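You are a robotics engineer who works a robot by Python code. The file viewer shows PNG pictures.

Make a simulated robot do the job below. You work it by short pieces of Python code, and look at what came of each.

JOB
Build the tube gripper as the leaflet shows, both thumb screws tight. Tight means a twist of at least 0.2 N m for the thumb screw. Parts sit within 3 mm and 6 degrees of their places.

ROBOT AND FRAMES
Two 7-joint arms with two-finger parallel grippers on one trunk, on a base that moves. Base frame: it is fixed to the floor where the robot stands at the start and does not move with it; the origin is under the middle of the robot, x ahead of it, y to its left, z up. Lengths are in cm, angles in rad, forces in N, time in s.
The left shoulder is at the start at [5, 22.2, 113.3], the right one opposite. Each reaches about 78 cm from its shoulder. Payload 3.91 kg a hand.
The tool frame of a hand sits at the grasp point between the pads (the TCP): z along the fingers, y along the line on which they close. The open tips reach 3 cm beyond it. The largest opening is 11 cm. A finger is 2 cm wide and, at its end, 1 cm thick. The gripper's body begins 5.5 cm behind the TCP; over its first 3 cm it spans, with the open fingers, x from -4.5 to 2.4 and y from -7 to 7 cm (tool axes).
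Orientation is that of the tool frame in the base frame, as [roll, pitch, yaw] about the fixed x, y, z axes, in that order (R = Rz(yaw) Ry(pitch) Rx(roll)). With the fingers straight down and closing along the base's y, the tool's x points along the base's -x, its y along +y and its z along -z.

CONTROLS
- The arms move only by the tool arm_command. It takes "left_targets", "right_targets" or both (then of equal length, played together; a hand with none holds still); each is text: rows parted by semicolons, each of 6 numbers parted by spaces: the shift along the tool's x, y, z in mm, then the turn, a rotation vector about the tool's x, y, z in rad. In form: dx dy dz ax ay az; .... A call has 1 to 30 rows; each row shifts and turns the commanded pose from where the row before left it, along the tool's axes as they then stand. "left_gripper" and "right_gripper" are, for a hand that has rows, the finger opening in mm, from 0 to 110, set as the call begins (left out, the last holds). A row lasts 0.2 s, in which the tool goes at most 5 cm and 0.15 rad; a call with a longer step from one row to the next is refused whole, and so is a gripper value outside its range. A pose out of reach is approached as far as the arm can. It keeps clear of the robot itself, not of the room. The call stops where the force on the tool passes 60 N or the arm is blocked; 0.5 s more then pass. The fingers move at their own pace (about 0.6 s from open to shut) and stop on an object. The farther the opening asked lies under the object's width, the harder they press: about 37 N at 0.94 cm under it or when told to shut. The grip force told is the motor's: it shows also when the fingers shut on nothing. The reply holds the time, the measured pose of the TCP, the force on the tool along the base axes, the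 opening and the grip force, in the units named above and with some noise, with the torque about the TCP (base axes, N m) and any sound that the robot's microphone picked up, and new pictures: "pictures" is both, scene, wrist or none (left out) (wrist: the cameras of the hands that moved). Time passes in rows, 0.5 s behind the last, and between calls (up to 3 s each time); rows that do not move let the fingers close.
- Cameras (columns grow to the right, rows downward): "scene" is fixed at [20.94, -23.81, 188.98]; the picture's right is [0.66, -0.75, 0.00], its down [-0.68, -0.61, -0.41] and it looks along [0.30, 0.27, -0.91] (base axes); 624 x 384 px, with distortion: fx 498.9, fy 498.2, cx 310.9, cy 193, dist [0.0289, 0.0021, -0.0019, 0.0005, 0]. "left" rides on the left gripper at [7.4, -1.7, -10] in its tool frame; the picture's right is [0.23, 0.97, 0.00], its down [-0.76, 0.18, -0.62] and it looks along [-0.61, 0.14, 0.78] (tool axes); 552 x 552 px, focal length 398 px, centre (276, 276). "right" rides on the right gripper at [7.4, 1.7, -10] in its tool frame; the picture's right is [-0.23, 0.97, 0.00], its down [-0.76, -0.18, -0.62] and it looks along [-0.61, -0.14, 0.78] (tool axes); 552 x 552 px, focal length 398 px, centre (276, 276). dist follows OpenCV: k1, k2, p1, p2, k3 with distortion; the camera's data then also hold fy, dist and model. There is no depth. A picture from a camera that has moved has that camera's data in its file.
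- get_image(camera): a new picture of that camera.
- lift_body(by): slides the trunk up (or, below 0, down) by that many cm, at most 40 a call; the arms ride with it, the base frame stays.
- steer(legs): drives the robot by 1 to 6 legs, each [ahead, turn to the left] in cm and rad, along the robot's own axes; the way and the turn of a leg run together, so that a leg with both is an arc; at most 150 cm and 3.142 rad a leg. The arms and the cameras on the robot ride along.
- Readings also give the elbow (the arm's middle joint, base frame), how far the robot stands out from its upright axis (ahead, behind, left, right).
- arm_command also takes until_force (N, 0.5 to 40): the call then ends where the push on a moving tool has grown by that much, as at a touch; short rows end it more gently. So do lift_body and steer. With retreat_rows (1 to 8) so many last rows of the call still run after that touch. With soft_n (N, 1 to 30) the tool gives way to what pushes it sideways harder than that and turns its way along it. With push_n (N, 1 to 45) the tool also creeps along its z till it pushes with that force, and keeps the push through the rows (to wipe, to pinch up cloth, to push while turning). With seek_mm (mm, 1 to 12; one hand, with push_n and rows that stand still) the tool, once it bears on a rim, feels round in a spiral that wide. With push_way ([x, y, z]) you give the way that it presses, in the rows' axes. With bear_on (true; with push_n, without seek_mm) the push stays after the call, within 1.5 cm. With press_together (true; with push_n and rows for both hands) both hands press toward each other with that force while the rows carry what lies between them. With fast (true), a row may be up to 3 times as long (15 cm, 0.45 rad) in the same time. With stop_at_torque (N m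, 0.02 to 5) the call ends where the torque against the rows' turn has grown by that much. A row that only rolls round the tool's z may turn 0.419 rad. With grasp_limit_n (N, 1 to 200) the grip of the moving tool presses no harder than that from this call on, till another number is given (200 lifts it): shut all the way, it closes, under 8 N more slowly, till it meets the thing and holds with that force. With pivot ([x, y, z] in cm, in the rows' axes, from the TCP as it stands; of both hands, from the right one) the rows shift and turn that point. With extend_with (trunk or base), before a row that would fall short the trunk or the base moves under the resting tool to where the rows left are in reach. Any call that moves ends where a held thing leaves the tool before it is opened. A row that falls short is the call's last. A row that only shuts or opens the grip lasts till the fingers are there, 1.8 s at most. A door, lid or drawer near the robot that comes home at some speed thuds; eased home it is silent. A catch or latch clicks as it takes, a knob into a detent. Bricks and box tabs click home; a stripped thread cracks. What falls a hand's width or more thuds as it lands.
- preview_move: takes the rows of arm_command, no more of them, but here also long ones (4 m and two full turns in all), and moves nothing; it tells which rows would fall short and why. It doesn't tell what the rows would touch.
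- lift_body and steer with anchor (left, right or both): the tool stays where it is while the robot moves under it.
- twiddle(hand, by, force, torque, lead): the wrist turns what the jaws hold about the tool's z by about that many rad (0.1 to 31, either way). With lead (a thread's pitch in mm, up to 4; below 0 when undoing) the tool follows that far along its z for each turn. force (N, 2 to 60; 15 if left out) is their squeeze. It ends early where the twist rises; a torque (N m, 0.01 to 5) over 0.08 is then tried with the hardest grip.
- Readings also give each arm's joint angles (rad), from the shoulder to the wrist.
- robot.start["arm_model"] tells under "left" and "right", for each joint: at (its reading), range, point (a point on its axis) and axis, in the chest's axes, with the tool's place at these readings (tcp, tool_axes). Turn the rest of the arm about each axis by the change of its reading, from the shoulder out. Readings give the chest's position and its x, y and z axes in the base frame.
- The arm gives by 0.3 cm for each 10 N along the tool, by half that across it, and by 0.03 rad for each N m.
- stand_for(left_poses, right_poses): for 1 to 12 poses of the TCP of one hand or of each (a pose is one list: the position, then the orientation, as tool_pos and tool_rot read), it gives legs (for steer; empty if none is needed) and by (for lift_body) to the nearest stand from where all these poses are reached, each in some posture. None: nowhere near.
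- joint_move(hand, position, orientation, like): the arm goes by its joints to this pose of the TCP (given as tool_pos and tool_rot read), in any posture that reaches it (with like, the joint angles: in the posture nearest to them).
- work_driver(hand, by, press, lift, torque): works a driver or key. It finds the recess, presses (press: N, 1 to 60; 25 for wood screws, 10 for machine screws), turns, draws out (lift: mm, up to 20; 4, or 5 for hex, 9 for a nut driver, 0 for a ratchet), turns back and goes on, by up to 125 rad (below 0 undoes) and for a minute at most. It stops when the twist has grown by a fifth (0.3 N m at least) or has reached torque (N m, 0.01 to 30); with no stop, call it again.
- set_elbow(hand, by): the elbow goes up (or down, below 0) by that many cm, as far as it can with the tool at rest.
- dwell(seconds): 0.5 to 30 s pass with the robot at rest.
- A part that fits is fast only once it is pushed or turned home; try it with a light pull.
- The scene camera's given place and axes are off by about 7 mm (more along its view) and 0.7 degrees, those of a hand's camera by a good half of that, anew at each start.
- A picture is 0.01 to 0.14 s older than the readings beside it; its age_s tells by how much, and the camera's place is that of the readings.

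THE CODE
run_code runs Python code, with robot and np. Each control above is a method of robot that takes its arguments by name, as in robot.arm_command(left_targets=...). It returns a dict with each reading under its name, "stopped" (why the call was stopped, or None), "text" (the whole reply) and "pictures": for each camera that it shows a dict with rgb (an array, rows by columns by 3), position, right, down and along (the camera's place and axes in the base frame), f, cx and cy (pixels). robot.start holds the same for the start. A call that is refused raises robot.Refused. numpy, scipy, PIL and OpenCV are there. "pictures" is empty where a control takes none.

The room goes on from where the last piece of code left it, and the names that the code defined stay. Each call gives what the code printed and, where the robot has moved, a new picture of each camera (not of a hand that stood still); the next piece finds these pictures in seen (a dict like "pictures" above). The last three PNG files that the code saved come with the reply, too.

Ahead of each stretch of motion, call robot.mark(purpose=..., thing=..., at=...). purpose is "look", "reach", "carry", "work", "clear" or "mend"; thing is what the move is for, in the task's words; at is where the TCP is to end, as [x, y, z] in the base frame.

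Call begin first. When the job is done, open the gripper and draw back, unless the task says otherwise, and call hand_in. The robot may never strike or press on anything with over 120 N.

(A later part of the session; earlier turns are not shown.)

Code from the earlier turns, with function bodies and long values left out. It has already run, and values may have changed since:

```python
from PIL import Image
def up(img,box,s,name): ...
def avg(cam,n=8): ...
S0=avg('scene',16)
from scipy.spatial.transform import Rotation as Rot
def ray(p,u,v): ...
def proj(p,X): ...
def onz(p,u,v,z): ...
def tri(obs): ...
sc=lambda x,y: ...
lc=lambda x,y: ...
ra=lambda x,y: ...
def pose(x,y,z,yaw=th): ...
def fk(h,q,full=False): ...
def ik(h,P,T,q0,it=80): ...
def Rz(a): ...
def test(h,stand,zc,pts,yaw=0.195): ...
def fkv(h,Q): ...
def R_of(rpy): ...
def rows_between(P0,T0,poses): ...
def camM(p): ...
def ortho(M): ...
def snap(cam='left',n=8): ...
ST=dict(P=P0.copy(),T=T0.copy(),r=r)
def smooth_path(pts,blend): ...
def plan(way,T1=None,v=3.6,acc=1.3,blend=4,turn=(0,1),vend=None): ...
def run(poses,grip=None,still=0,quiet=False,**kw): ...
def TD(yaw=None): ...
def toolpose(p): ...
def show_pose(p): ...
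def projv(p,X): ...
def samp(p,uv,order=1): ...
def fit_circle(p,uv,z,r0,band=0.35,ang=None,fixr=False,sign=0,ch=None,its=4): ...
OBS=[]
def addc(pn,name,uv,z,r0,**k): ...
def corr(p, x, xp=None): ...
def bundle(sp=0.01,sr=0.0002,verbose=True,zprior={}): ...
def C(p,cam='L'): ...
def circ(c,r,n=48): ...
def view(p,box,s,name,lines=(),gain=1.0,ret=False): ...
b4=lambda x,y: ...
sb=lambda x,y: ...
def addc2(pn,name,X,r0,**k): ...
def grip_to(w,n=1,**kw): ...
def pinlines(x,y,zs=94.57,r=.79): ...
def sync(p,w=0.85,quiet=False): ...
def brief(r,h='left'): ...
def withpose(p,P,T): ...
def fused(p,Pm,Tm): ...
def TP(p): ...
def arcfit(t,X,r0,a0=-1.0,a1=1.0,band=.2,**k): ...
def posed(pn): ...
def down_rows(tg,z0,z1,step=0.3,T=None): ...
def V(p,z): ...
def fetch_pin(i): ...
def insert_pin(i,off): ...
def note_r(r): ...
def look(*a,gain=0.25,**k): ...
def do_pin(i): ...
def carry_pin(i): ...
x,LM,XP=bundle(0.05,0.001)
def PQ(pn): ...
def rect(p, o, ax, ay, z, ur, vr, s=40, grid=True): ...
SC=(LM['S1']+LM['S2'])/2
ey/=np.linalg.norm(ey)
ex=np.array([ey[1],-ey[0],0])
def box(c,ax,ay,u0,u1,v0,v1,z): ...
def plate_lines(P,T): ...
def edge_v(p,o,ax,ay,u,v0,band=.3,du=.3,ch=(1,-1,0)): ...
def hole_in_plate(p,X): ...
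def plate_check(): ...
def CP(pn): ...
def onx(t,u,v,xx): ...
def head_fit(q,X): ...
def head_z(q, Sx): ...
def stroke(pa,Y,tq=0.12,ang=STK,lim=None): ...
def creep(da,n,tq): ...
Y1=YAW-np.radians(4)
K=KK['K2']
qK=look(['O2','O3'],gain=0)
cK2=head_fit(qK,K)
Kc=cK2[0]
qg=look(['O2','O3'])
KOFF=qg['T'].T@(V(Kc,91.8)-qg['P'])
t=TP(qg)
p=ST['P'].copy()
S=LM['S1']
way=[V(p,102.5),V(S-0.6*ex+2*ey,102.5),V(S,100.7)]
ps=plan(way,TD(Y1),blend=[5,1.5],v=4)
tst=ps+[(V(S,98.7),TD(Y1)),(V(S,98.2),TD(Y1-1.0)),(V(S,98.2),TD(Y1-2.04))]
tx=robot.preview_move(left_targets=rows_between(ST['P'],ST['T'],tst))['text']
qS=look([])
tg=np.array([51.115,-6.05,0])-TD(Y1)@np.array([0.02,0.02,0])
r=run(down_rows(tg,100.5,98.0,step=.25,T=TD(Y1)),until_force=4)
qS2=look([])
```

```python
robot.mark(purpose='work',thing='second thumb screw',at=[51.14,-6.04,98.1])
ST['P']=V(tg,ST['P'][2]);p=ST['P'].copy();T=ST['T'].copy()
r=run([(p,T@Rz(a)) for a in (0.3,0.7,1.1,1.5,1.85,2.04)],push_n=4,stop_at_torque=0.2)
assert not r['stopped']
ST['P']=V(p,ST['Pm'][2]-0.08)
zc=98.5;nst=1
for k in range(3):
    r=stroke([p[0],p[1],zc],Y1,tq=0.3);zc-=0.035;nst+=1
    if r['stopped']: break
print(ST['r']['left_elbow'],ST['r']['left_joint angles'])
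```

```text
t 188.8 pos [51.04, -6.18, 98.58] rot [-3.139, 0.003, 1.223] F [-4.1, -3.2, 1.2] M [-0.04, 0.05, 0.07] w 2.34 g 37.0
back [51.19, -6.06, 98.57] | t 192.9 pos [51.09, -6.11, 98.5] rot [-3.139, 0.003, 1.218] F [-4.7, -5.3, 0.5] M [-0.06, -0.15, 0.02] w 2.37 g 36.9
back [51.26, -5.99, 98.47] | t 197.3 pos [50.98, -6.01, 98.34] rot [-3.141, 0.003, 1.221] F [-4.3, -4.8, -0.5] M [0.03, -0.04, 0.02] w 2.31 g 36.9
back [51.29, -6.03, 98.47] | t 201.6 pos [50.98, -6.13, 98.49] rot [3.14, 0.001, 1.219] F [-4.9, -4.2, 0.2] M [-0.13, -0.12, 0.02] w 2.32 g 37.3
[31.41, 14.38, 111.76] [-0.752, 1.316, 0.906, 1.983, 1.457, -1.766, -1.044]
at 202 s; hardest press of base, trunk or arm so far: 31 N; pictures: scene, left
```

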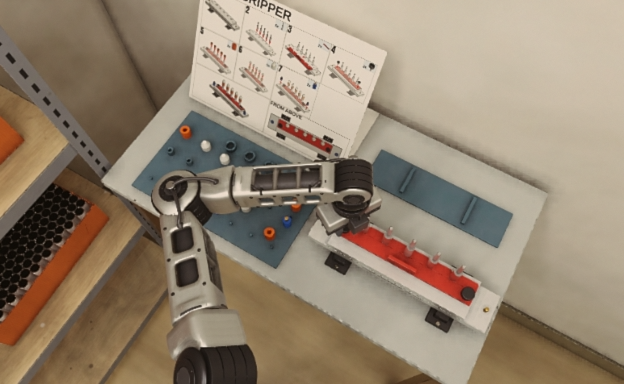

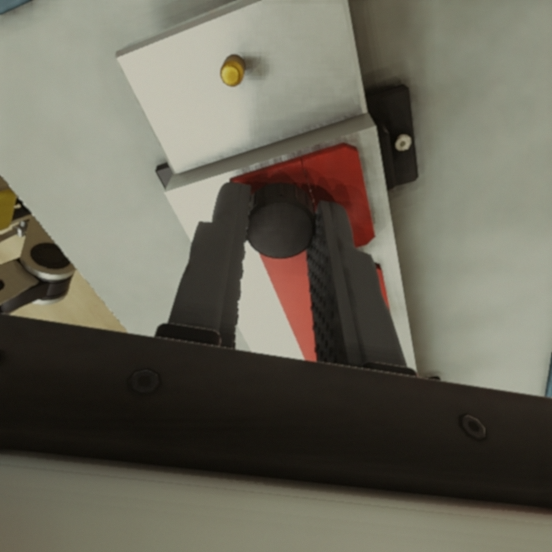

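```python
pa=p+[-0.09,-0.02,0]
for k in range(13):
    r=stroke([pa[0],pa[1],zc],Y1,tq=0.3);zc=max(zc-0.035,98.0);nst+=1
    if r['stopped']: break
print(nst)
```

```text
back [51.11, -5.99, 98.45] | t 206.3 pos [51.08, -6.02, 98.42] rot [3.139, 0.001, 1.217] F [-2.2, -0.5, -0.3] M [-0.17, -0.16, 0.0] w 2.34 g 36.8
back [51.12, -5.99, 98.49] | t 210.3 pos [51.07, -6.02, 98.45] rot [3.139, 0.0, 1.219] F [-2.8, -2.9, 0.4] M [-0.01, -0.01, 0.03] w 2.34 g 37.0
back [51.13, -5.99, 98.46] | t 214.3 pos [51.07, -6.04, 98.42] rot [-3.141, 0.0, 1.219] F [-2.6, -2.9, 0.0] M [0.0, -0.04, 0.02] w 2.32 g 37.0
back [51.13, -6.0, 98.42] | t 218.3 pos [51.06, -6.17, 98.24] rot [3.137, 0.001, 1.223] F [-4.3, -1.1, 0.2] M [-0.15, -0.14, 0.01] w 2.32 g 37.8
back [51.15, -6.03, 98.14] | t 222.1 pos [51.07, -6.13, 98.28] rot [-3.139, 0.001, 1.221] F [-1.1, -2.6, 0.2] M [-0.2, 0.2, 0.02] w 2.34 g 37.0
back [51.09, -6.04, 98.19] | t 226.1 pos [51.1, -6.02, 98.1] rot [3.14, 0.004, 1.224] F [-0.4, -0.6, -0.8] M [-0.05, 0.01, 0.01] w 2.31 g 37.3
back [51.13, -6.0, 98.09] | t 230.3 pos [51.1, -6.03, 98.07] rot [3.139, -0.001, 1.226] F [-1.5, -0.7, -0.4] M [0.0, -0.03, -0.01] w 2.34 g 36.7
back [51.15, -6.02, 98.13] | t 234.8 pos [51.09, -6.06, 98.09] rot [3.141, -0.002, 1.222] F [0.5, -0.3, -0.1] M [-0.07, 0.03, 0.1] w 2.32 g 36.8
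back [51.03, -6.08, 98.03] | t 239.3 pos [51.0, -6.07, 98.04] rot [-3.14, 0.002, 1.638] F [0.7, 1.0, 0.8] M [0.04, -0.08, -0.16] w 2.33 g 36.7
   >> stopped in row 6 (left hand): the torque grew by the amount asked; the commanded pose is now the measured one
13
at 239 s; hardest press of base, trunk or arm so far: 31 N; pictures: scene, left
```

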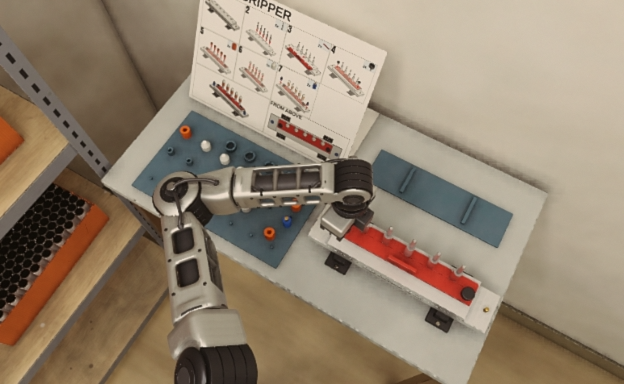

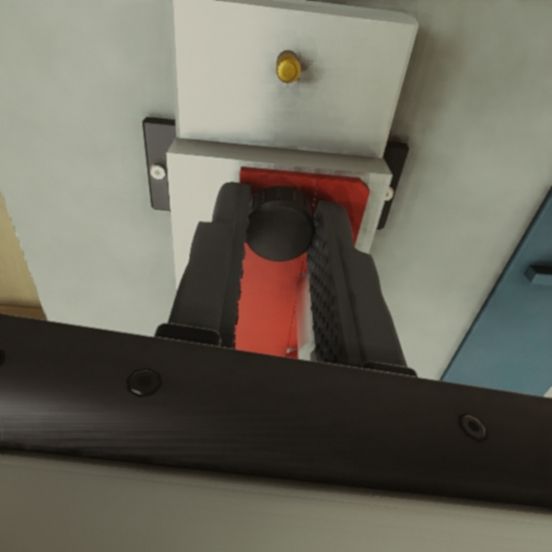

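```python
r=creep(0.07,5,0.62)
qN1=look([],gain=0)
```

```text
t 241.5 pos [51.0, -6.08, 98.04] rot [-3.139, 0.0, 1.304] F [-0.1, -0.5, 0.0] M [0.01, -0.09, 0.25] w 2.33 g 36.6
L42 pose [51.062 -6.098 98.1  ] off cmd [ 0.062 -0.028  0.06 ] tilt [   -1.654     1.616 -2027.648]
at 241 s; hardest press of base, trunk or arm so far: 31 N; pictures: scene, left
```

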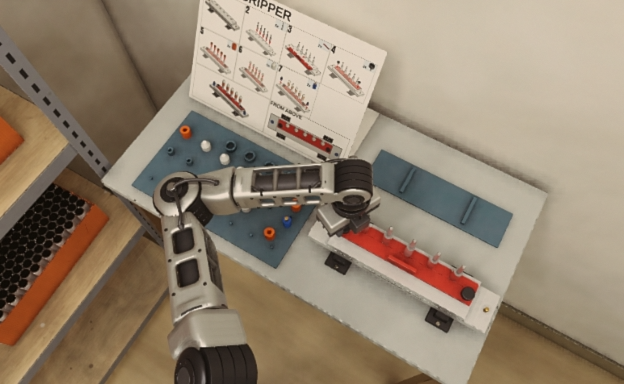

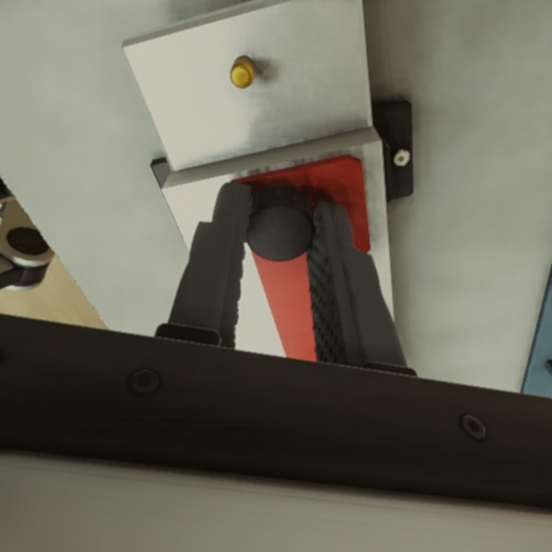

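```python
ST['P']=ST['Pm'].copy()
r=creep(0.04,5,0.3)
```

```text
t 243.1 pos [51.0, -6.08, 98.04] rot [3.141, 0.002, 1.112] F [-1.2, -1.1, 0.0] M [-0.07, -0.07, 0.36] w 2.33 g 36.7
at 243 s; hardest press of base, trunk or arm so far: 31 N; pictures: scene, left
```

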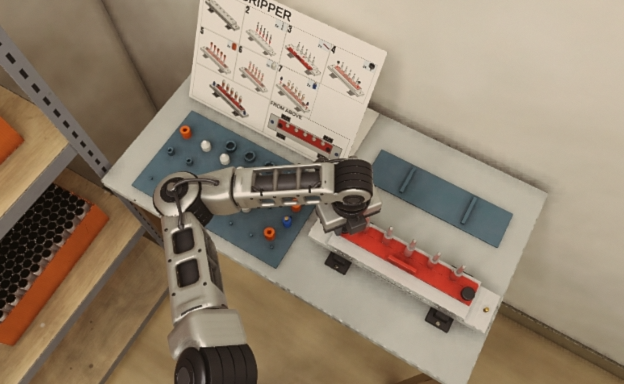

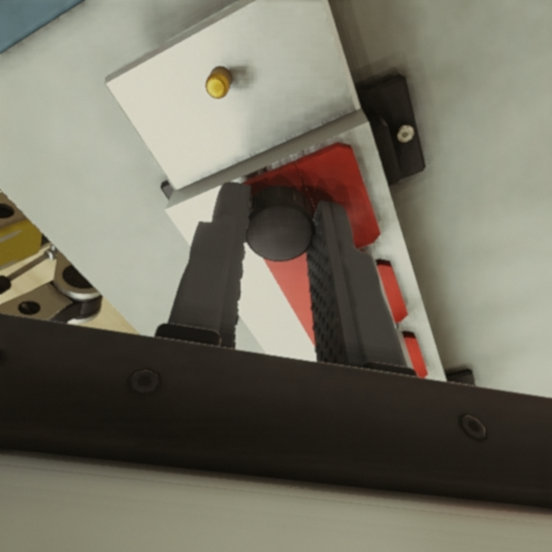

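```python
p=ST['P'].copy()
robot.mark(purpose='clear',thing='second thumb screw',at=V(p,101).tolist())
grip_to(29,quiet=True)
O=LM['O5']
robot.mark(purpose='reach',thing='orange sleeve 1',at=V(O,92.4).tolist())
run(plan([V(p,100.6)]),quiet=True)
ps=plan([V(p+3*ey,101.5),V(O,101),V(O,96.5)],TD(),blend=[2,3],turn=(.1,1),v=4)
print(len(ps),Rot.from_matrix(ps[8][1]@ST['T'].T).as_rotvec())
run(ps,grip=36)
qO=look(['O5','O4'])
view(qO,(120,0,440,260),4,'a.png',[circ(O,1.18),circ(O,.44),circ(V(O,88.4),1.18)])
sE=C(snap('scene',16),'S');view(sE,(330,195,500,325),7,'b.png',[circ(V(LM['H%d'%i],102.3),.385) for i in range(1,6)]+[circ(V(LM['H%d'%i],98.55),.8) for i in range(1,6)])
```

```text
21 [0.001 0.001 0.799]
t 249.0 pos [49.92, 6.33, 96.7] rot [-3.141, -0.001, -2.942] F [0.4, -0.5, -0.7] M [-0.05, 0.0, 0.02] w 3.62 g 0.2
  O5 [-0.082  0.067] r 0.449 e 0.006 
L43 pose [49.984  6.264 96.672] off cmd [0.028 0.02  0.172] tilt [-1.272  0.904  7.709]
at 249 s; hardest press of base, trunk or arm so far: 31 N; pictures: scene, left, a.png, b.png
```

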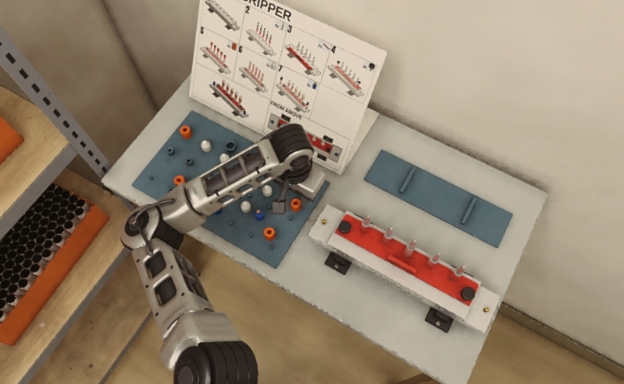

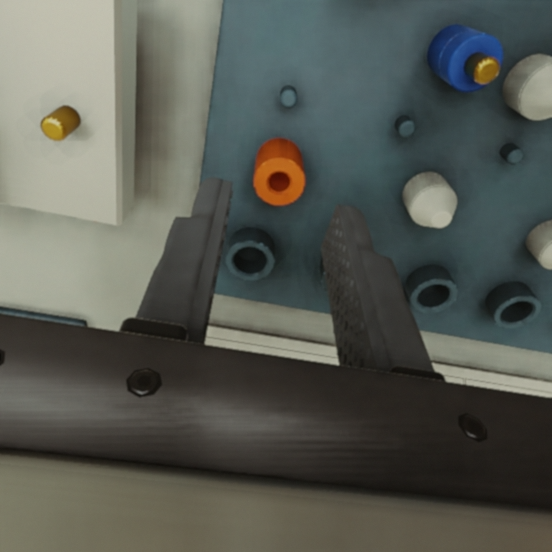

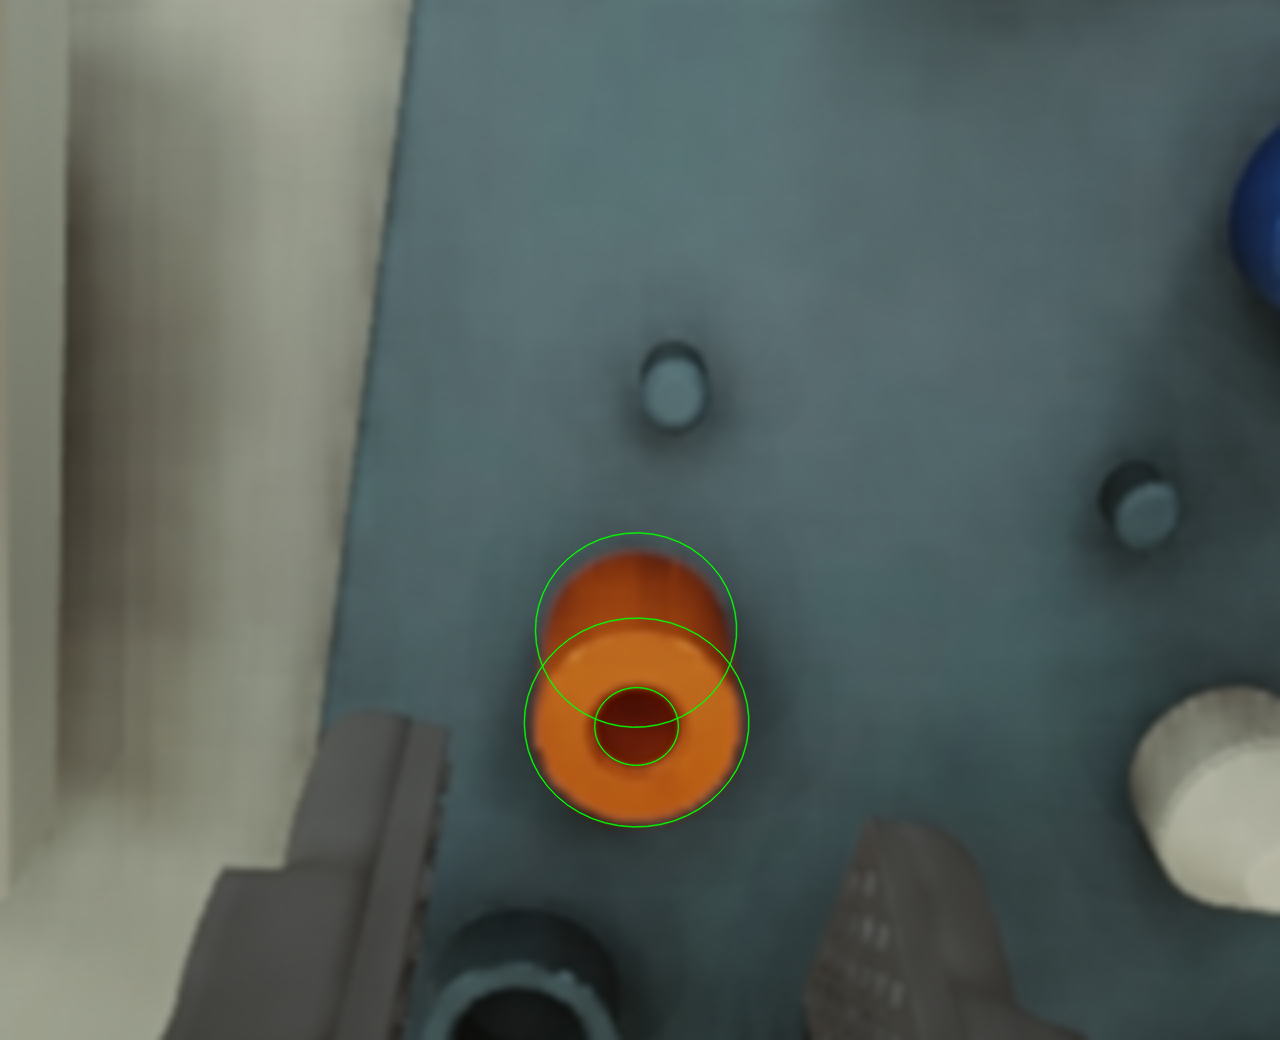

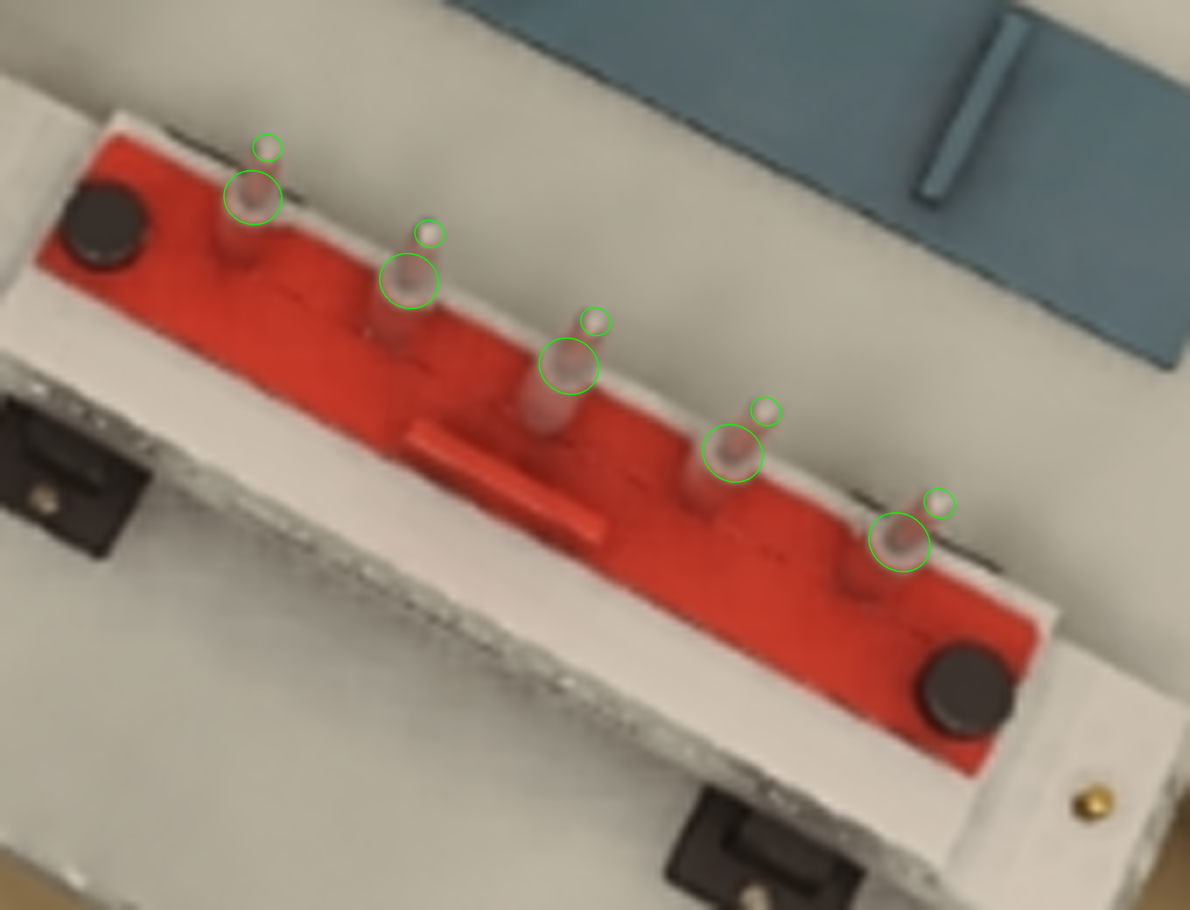

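```python
print(ST['r']['text'])
s0=C(S0,'S')
Image.fromarray(np.vstack([view(s0,(125,105,335,275),4,'',ret=True),view(sE,(125,105,335,275),4,'',ret=True)])).save('a.png')
print('blue now',tri([(qO,485,70),(sE,258.5,211)]))
view(qO,(380,0,552,160),6,'b.png')
```

```text
time_s: 249.0
left_tool_pos: [49.92, 6.33, 96.7]
left_tool_rot: [-3.141, -0.001, -2.942]
left_contact_force: [0.4, -0.5, -0.7]
left_wrist_torque: [-0.05, 0.0, 0.02]
left_grip_width: 3.62
left_gripper_force: 0.2
left_joint angles: [-0.836, 1.016, 1.164, 1.873, 1.283, -1.902, 0.642]
left_elbow: [24.57, 16.38, 106.81]
right_tool_pos: [17.7, -44.89, 116.25]
right_tool_rot: [-3.14, -0.001, 2.476]
right_contact_force: [-0.1, 0.8, -0.2]
right_wrist_torque: [0.04, -0.01, 0.02]
right_grip_width: 11.0
right_gripper_force: 0.0
right_joint angles: [1.922, 0.372, -1.237, 2.021, -1.059, 1.817, -1.372]
right_elbow: [3.73, -68.97, 127.16]
left joints allow a turn about the tool's z of: [3.665, -2.269]
trunk travel left (down, up): [-41.1, 7.2]
robot x, y, heading: [-1.4, -24.77, -0.662]
stands out: [38.0, 29.3, 61.9, 37.5]
chest position: [-1.62, -24.81, 116.96]
chest axes: [[0.7863, -0.6178, 0.0], [0.6178, 0.7863, 0.0], [0.0, 0.0, 1.0]]
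hardest press of base, trunk or arm so far: 31 N
stops so far: 1
blue now (array([43.124, 10.603, 91.962]), [0.05, 0.05])
at 249 s; hardest press of base, trunk or arm so far: 31 N; pictures: a.png, b.png
```

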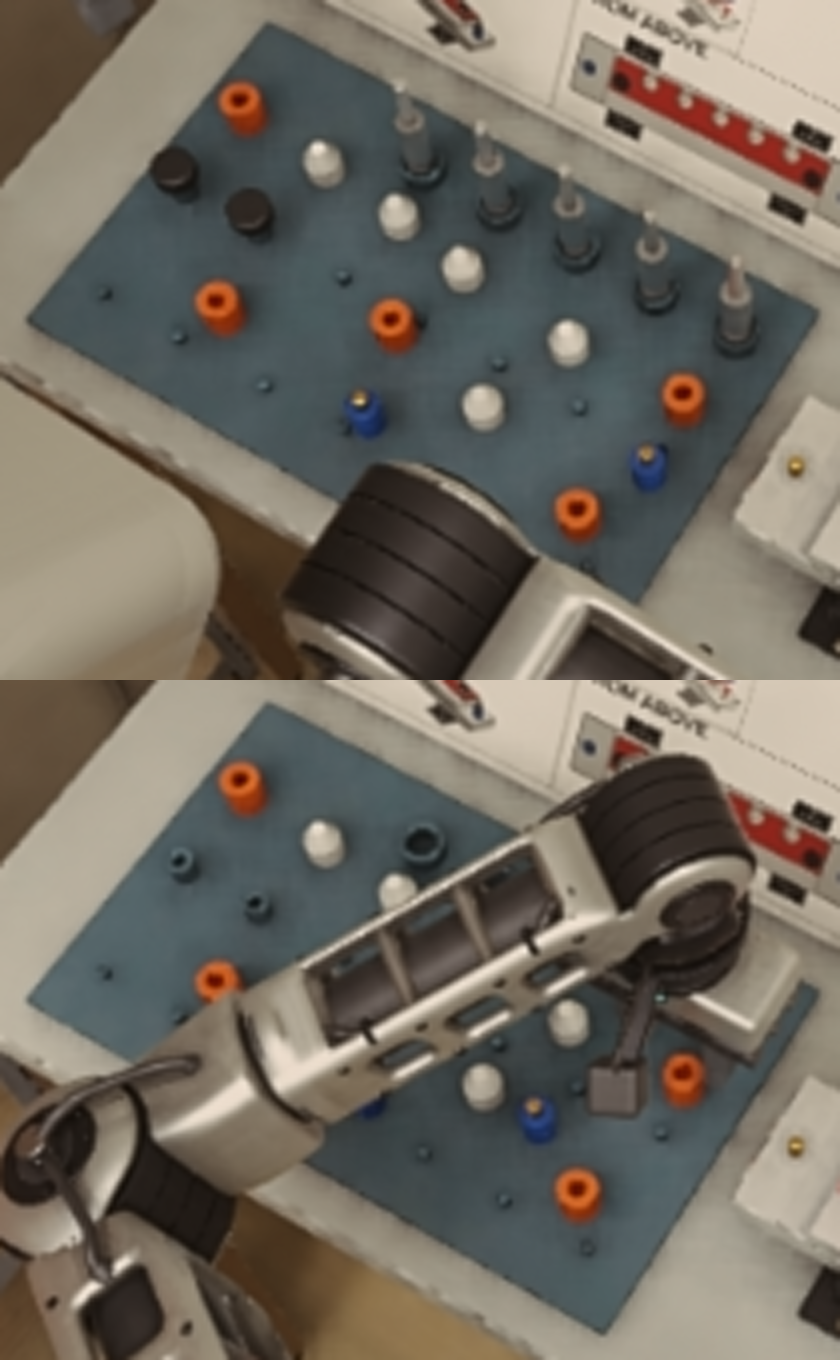

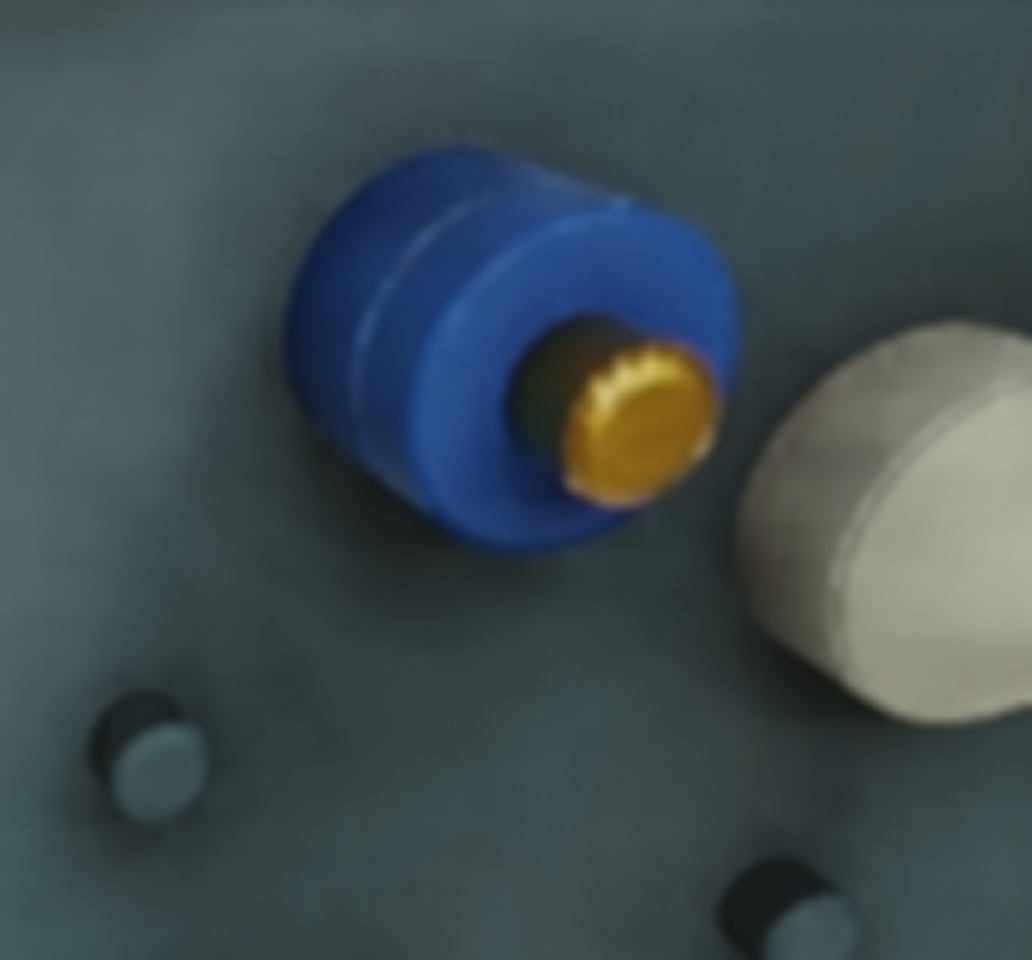

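```python
def ok_path(ps):
    tx=robot.preview_move(left_targets=rows_between(ST['P'],ST['T'],ps))['text']
    assert 'every row' in tx,tx
    return ps
def grab_sleeve(q,name):
    O=LM[name];u,c,rr,e=fit_circle(q,projv(q,O)[0],90.89,.445,band=.2,sign=1);print('sleeve at',c,rr,e)
    assert np.linalg.norm(c[:2]-O[:2])<.25 and e<.015
    run(plan([V(c,94.6),V(c,92.4)],TD(),v=2.2))
    r=grip_to(0,quiet=True);print('w',r['left_grip_width'],r['left_contact_force']);assert 1.9<r['left_grip_width']<2.4
    return (r['left_tool_pos'][2]+ST['P'][2])/2
def carry_to_pin(i,thing,zh,zs):
    p=ST['P'].copy();H=LM['H%d'%i]
    robot.mark(purpose='carry',thing=thing,at=V(H,zs).tolist())
    d=V(H-p,0);L=np.linalg.norm(d);d/=L
    run(ok_path(plan([V(p,min(p[2]+7,zh)),V(V(LM['S1'],0)+2.5*ey+1.2*ex,zh+1.5),V(H,zh+1.5),V(H,zh)],TD(),blend=[4,4,1.2],v=4)))
def sleeve_in_hand(q,gz):
    t=TP(q);zt=gz-90.89
    u,c,rr,e=fit_circle(t,projv(t,[0,0,zt])[0],zt,.445,band=.25,sign=1);print('bore in tool',c,'r %.3f e %.3f'%(rr,e))
    u,cb,rr,e2=fit_circle(t,projv(t,[c[0],c[1],zt+2.35])[0],zt+2.35,1.1,band=.2,sign=-1,ch=[1,-.5,-1],ang=np.linspace(-.8,.8,30)-.22,fixr=True);print('bottom arc',cb,e2)
    return c,cb
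gz=grab_sleeve(qO,'O5')
carry_to_pin(5,'orange sleeve 1',106.9,102.55)
qV=look([]);c,cb=sleeve_in_hand(qV,gz)
print(ST['r']['left_elbow'],ST['r']['left_joint angles'])
def base_lines():
    L=[]
    for i in range(1,6): H=LM['H%d'%i];L+=[circ(V(H,102.3),.385),circ(V(H,98.55),.8)]
    return L+[circ(V(LM[n],96.2),1.22) for n in ('S1','S2')]+[box(SC,ex,ey,-4.21,4.05,-14.8,14.8,SC[2])]
view(qV,(80,0,480,300),3.2,'a.png',base_lines())
```

```text
sleeve at [49.953  6.247 90.89 ] 0.4491226109492057 0.005695995476739418
t 250.2 pos [49.97, 6.42, 92.38] rot [-3.141, -0.001, -2.944] F [-0.1, 0.8, 0.4] M [0.01, 0.02, 0.0] w 3.62 g 0.0
w 2.04 [1.1, -0.5, 0.3]
t 254.2 pos [57.32, -28.03, 106.93] rot [-3.141, -0.001, -2.944] F [-0.1, 0.9, -0.1] M [-0.02, -0.02, 0.01] w 2.04 g 36.8
L44 pose [ 57.316 -28.096 106.912] off cmd [0.089 0.055 0.012] tilt [-0.718  0.669  6.538]
bore in tool [-0.021  0.013  1.495] r 0.451 e 0.003
bottom arc [-0.104  0.037  3.845] 0.005401418924913803
[42.76, -3.3, 127.78] [-0.927, 2.246, 0.902, 1.485, 1.969, -1.473, 1.302]
at 254 s; hardest press of base, trunk or arm so far: 31 N; pictures: scene, left, a.png
```

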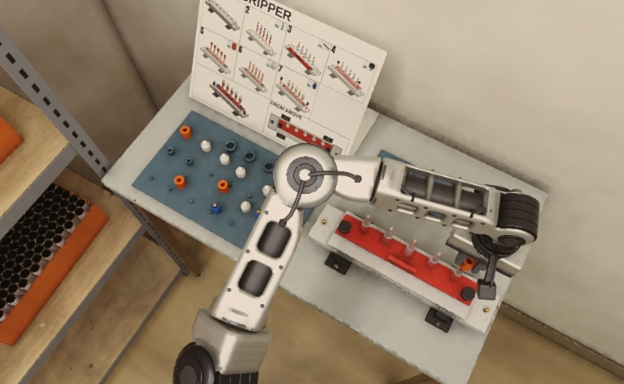

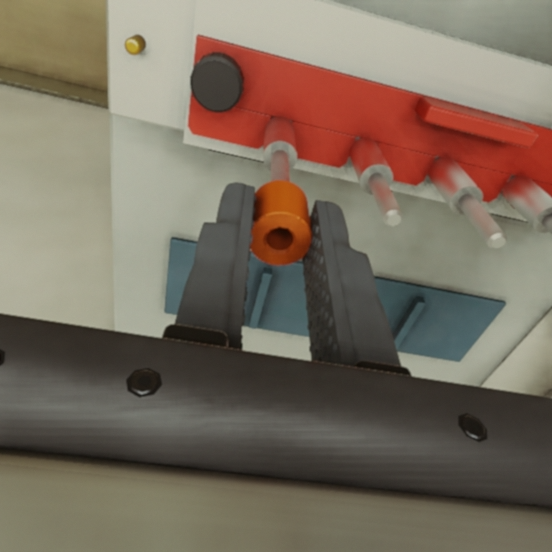

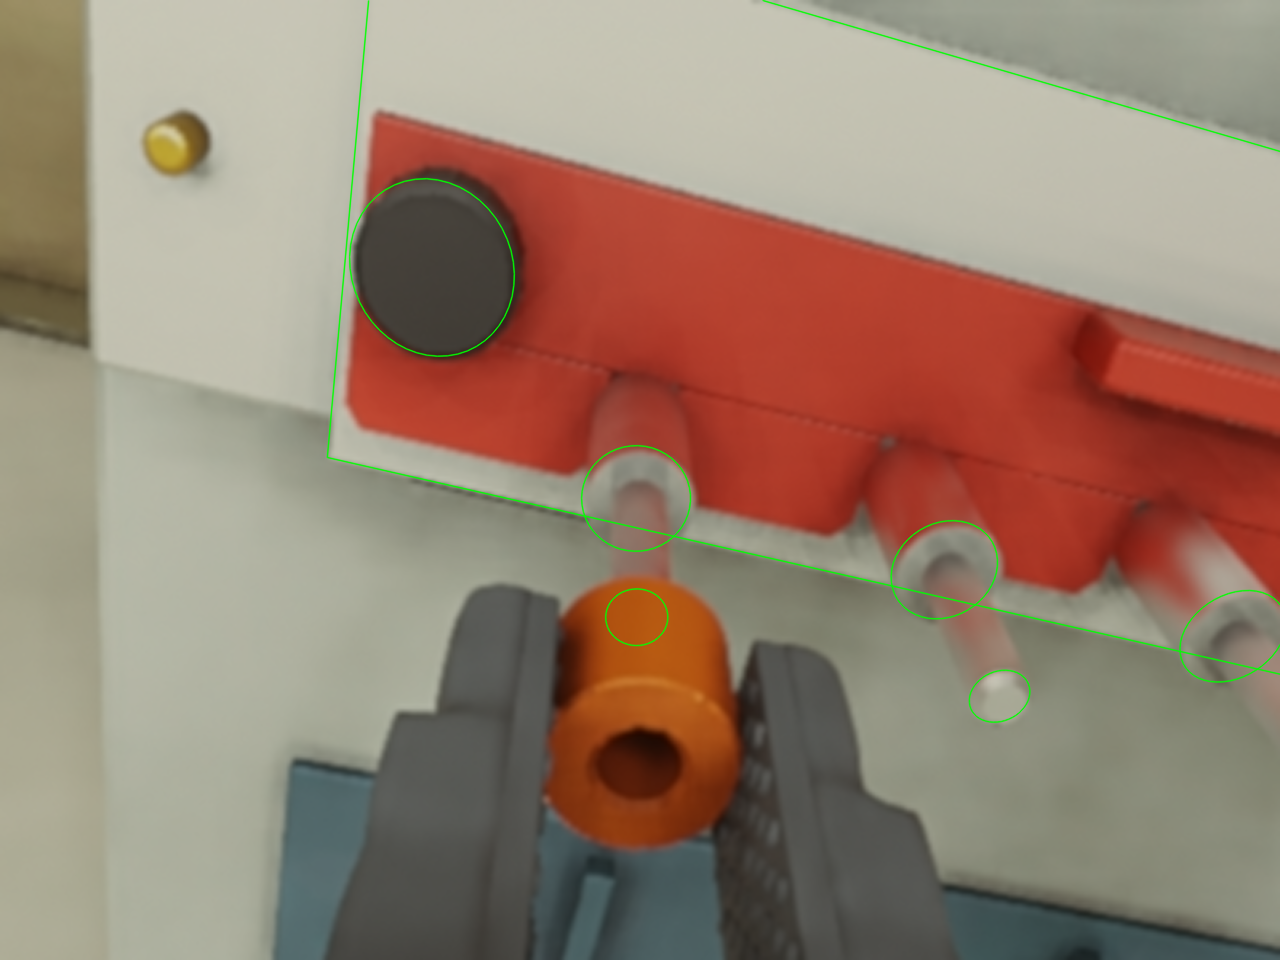

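```python
def pin_fits(q,idx,tips=(),zs=98.55,zt=102.3):
    out={}
    for i in idx:
        X=V(LM['H%d'%i],zs);uv=projv(q,X)[0]
        if not(25<uv[0]<527): continue
        d=q['position']-X;a0=np.arctan2(d[1],d[0])
        u,c,rr,e=fit_circle(q,uv,zs,.8,band=.18,sign=-1,ch=[-.3,1,1],ang=a0+np.linspace(-1.2,1.2,36),fixr=True);out['U%d'%i]=((c-X)[:2],e)
    for i in tips:
        X=V(LM['H%d'%i],zt);uv=projv(q,X)[0]
        if not(15<uv[0]<537): continue
        u,c,rr,e=fit_circle(q,uv,zt,.3,band=.14,sign=-1,ch=[.3,1,1],fixr=True);out['T%d'%i]=((c-X)[:2],e)
    for k,v in out.items(): print(' ',k,v[0],'e %.3f'%v[1])
    return out
o_=pin_fits(qV,(5,4,3),(4,3))
print('plate near edge',[(v,round(edge_v(qV,V(SC,SC[2]),ey,ex,v,-1.55,du=.4),3)) for v in (-13.5,-10,-8,-6)])
print('stem sides',[edge_v(qV,V(LM['H5'],z),ex,ey,0,v,band=.2,du=.03,ch=(1,-1,0)) for z in (100.3,) for v in (-.385,.385)])
print(head_fit(qV,LM['S2']) if 0 else fit_circle(qV,projv(qV,V(LM['S2'],96.2))[0],96.2,1.22,band=.15,sign=1,ang=np.linspace(-1.5,.9,30),fixr=True)[1]-LM['S2'])
Image.fromarray(np.hstack([rect(qV,LM['H4'],ex,ey,102.3,(-.8,.8),(-.8,.8),s=250,grid=True),rect(qV,LM['H3'],ex,ey,102.3,(-.8,.8),(-.8,.8),s=250),rect(qV,LM['H5'],ex,ey,98.55,(-1.6,1.6),(-1.6,1.6),s=125)[:400]])).save('a.png')
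```

```text
U5 [0.04  0.083] e 0.004
  U4 [0.035 0.095] e 0.007
  U3 [-0.069  0.084] e 0.024
  T4 [0.064 0.118] e 0.010
  T3 [-0.03 -0.09] e 0.017
plate near edge [(-13.5, np.float64(-1.514)), (-10, np.float64(-1.507)), (-8, np.float64(-1.507)), (-6, np.float64(-1.498))]
stem sides [np.float64(-0.3583100489584598), np.float64(0.4757141804201613)]
[0.03  0.069 2.087]
at 254 s; hardest press of base, trunk or arm so far: 31 N; pictures: a.png
```

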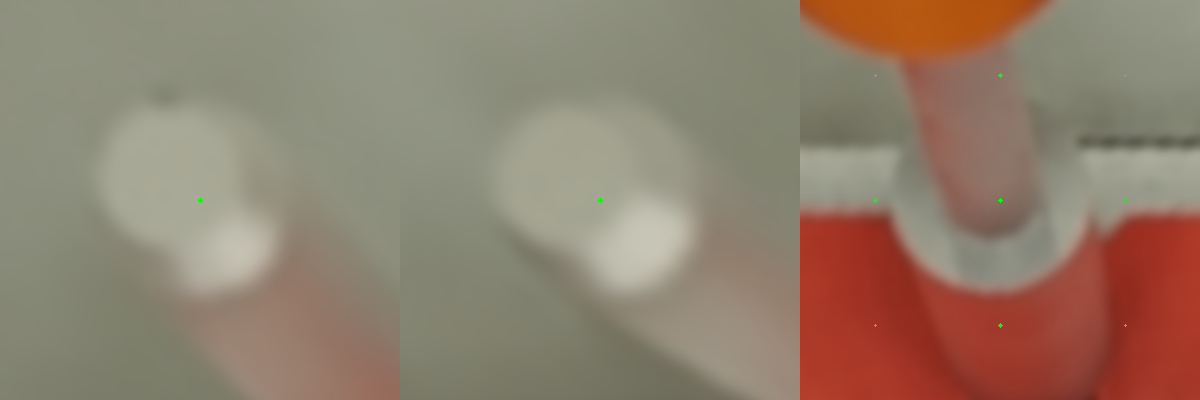

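```python
tg=LM['H5']+[0.04,0.08,0]-TD()@np.array([-0.03,0.015,0])
def down2(tg,zs):
    return [(V(tg,z),TD()) for z in zs]
r=run(down2(tg,[106.7,106.45,106.2,105.9,105.4,104.9,104.4,103.9,103.5,103.15,102.85,102.6,102.35,102.1]),until_force=7)
qV2=look([]);c,cb=sleeve_in_hand(qV2,gz)
view(qV2,(160,80,420,330),4,'a.png',base_lines())
```

```text
t 257.3 pos [57.31, -28.02, 102.35] rot [-3.139, 0.0, -2.944] F [0.1, 1.3, 4.3] M [0.06, -0.03, -0.02] w 2.04 g 37.1
L45 pose [ 57.284 -28.095 102.372] off cmd [ 0.043 -0.003  0.272] tilt [-2.108 -0.135  5.93 ]
bore in tool [-0.07   0.017  1.495] r 0.540 e 0.009
bottom arc [-0.119  0.015  3.845] 0.005247191482810227
at 257 s; hardest press of base, trunk or arm so far: 31 N; pictures: scene, left, a.png
```

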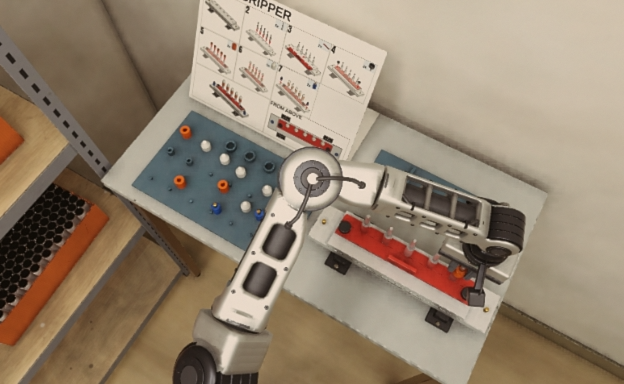

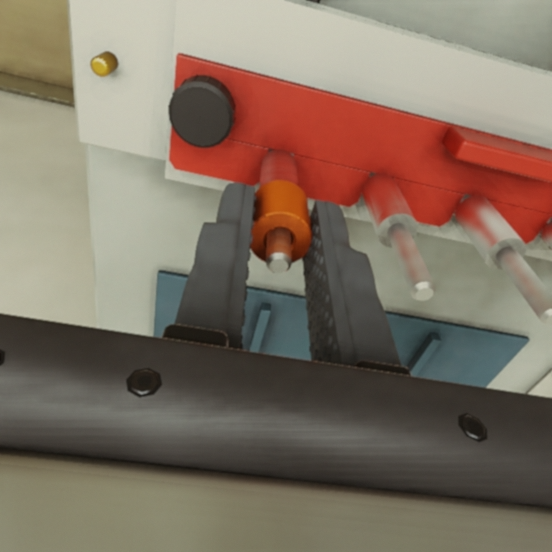

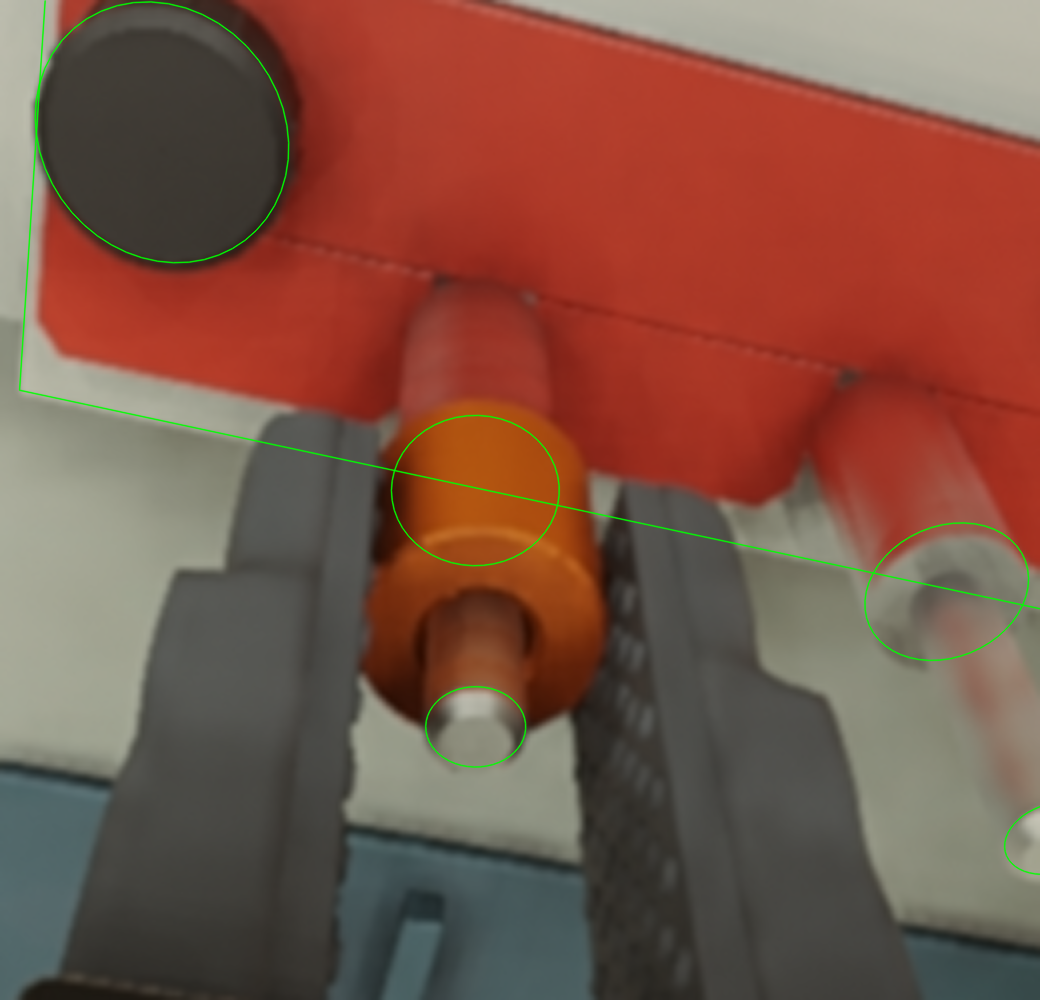

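```python
p=ST['P'].copy()
r=run([(p-[0,0,.15],ST['T']),(p-[0,0,.3],ST['T'])],still=2)
qV3=look([],gain=0)
Image.fromarray(np.hstack([view(q_,(230,130,430,310),3,'',ret=True) for q_ in (qV2,qV3)])).save('a.png')
def bore_arc(q): 
    t=TP(q);return fit_circle(t,projv(t,[0,0,1.5])[0],1.5,1.1,band=.2,sign=-1,ch=[1,-.5,-1],ang=np.r_[np.linspace(2.0,2.5,8),np.linspace(3.5,4.0,8)],fixr=True)[1]
print(pin_fits(qV2,(4,),(4,)),pin_fits(qV3,(4,),(4,)))
```

```text
t 258.1 pos [57.34, -28.04, 102.35] rot [-3.138, 0.003, -2.948] F [-1.7, 0.7, 10.7] M [0.1, 0.11, -0.02] w 2.04 g 37.2
   >> left_mean force: [-1.22, 1.45, 11.25]
L46 pose [ 57.307 -28.113 102.373] off cmd [ 0.023 -0.018  0.301] tilt [-2.515 -1.935  3.8  ]
  U4 [0.087 0.094] e 0.006
  T4 [-0.013 -0.052] e 0.014
  U4 [0.11  0.102] e 0.006
  T4 [ 0.003 -0.045] e 0.014
{'U4': (array([0.087, 0.094]), np.float64(0.0061230217251960276)), 'T4': (array([-0.013, -0.052]), np.float64(0.01367412902365284))} {'U4': (array([0.11 , 0.102]), np.float64(0.005985409312958432)), 'T4': (array([ 0.003, -0.045]), np.float64(0.014475740172542387))}
at 258 s; hardest press of base, trunk or arm so far: 31 N; pictures: scene, a.png
```

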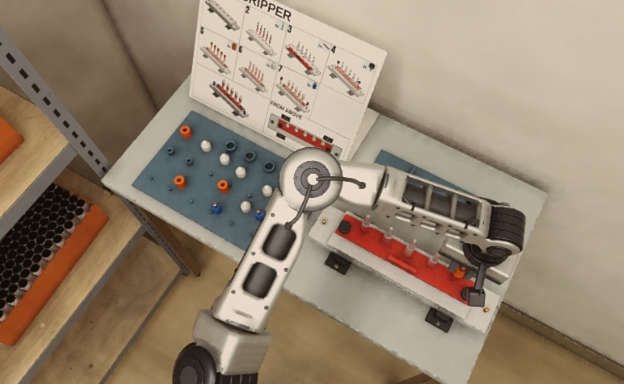

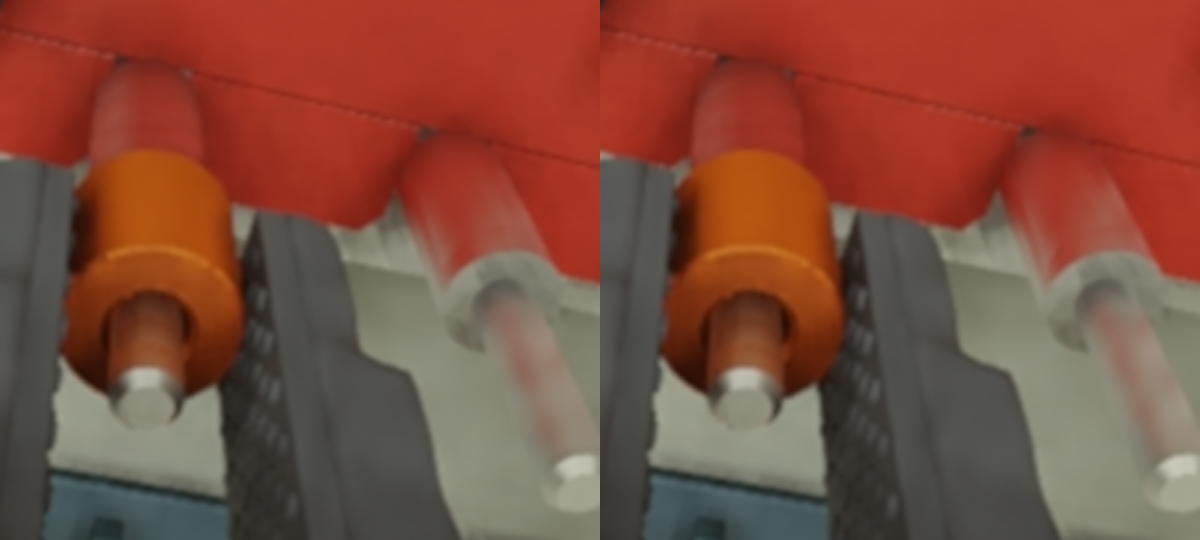

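```python
PINS=np.array([LM['H%d'%i][:2] for i in range(1,6)])
def safe_point(a,b,clear=5.0,skip=None):
    # first point on the way from a to b that comes near a pin
    fs=np.linspace(0,1,101)
    for f in fs:
        x_=a[:2]+(b[:2]-a[:2])*f
        if np.linalg.norm(PINS-x_,axis=1).min()<clear: return x_,f
    return b[:2],1
def from_base(dst,zh,zc,T=None,grip=None,relief=0.0):
    p=ST['P'].copy();x_,f=safe_point(np.array(dst),p)
    way=[V(p,zc+.6),V(x_,zc),V(dst,zh+4),V(dst,zh)]
    return run(ok_path(plan(way,TD() if T is None else T,blend=[1.8,4,3],v=4,turn=(.1,.9))),grip=grip)
def to_pin(i,thing,zh,zs,T=None):
    p=ST['P'].copy();H=LM['H%d'%i];x_,f=safe_point(p,H,5.5)
    robot.mark(purpose='carry',thing=thing,at=V(H,zs).tolist())
    return run(ok_path(plan([V(p,p[2]+9),V(x_,zh+1.5),V(H,zh+1.4),V(H,zh)],TD() if T is None else T,blend=[5,3,1.2],v=4,turn=(.15,.8))))
def release(w,thing,zc,relief=0.0):
    p=ST['P'].copy();robot.mark(purpose='clear',thing=thing,at=V(p,zc).tolist())
    if relief: run([(p+[0,0,relief],ST['T'])],quiet=True);ST['P']=p
    grip_to(w,quiet=True)
def do_sleeve(i,name,k,feats):
    O=LM[name];thing='orange sleeve %d'%k
    robot.mark(purpose='reach',thing=thing,at=V(O,92.4).tolist())
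    from_base(O,96.5,106.6)
    q=look(feats);view(q,(120,40,440,280),2,'c.png',[circ(O,1.1),circ(O,.44)])
    gz=grab_sleeve(q,name)
    to_pin(i,thing,106.8,102.4)
    q=look([]);c,cb=sleeve_in_hand(q,gz);assert np.abs(c[:2]).max()<.25
    o_=pin_fits(q,[j for j in (i,i-1) if j>0],zs=98.58);view(q,(160,60,420,300),3,'a.png',base_lines())
    d,e=o_['U%d'%i];assert e<.015 and np.abs(d).max()<.25
    tg=LM['H%d'%i]+[d[0],d[1],0]-TD()@np.array([c[0],c[1],0]);print('shift',(tg-ST['P'])[:2])
    r=run(down2(tg,np.array([106.6,106.35,106.1,105.8,105.3,104.8,104.3,103.8,103.35,102.95,102.65,102.4,102.15,101.9,101.7])+gz-92.39),until_force=8)
    print('sank to',r['left_tool_pos'][2]-gz)
    q=snap('left',4);view(C(q),(160,80,420,330),3,'b.png')
    return r['left_tool_pos'][2]-gz
release(35,'orange sleeve 1',107,relief=0.5)
dz=do_sleeve(4,'O4',2,['O4'])
```

```text
t 262.6 pos [41.4, 6.06, 96.23] rot [3.141, -0.002, -2.943] F [-0.3, 0.2, 0.0] M [0.01, -0.02, -0.02] w 3.55 g 0.1
  O4 [-0.049  0.018] r 0.454 e 0.008 
L47 pose [41.383  6.003 96.254] off cmd [-0.06  -0.023 -0.246] tilt [-0.331  2.033  6.14 ]
sleeve at [41.441  6.028 90.89 ] 0.4542695342011757 0.007612886122558722
t 263.8 pos [41.42, 6.09, 92.45] rot [-3.141, 0.0, -2.953] F [0.5, 0.5, -0.8] M [0.01, -0.02, 0.0] w 3.55 g 0.1
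w 1.9 [1.2, -0.4, 0.0]
Traceback (most recent call last):
  File "code72", line 38, in <module>
    dz=do_sleeve(4,'O4',2,['O4'])
  File "code72", line 27, in do_sleeve
    gz=grab_sleeve(q,name)
  File "code68", line 10, in grab_sleeve
    r=grip_to(0,quiet=True);print('w',r['left_grip_width'],r['left_contact_force']);assert 1.9<r['left_grip_width']<2.4
                                                                                           ^^^^^^^^^^^^^^^^^^^^^^^^^^^^
AssertionError
at 264 s; hardest press of base, trunk or arm so far: 31 N; pictures: scene, left, c.png
```

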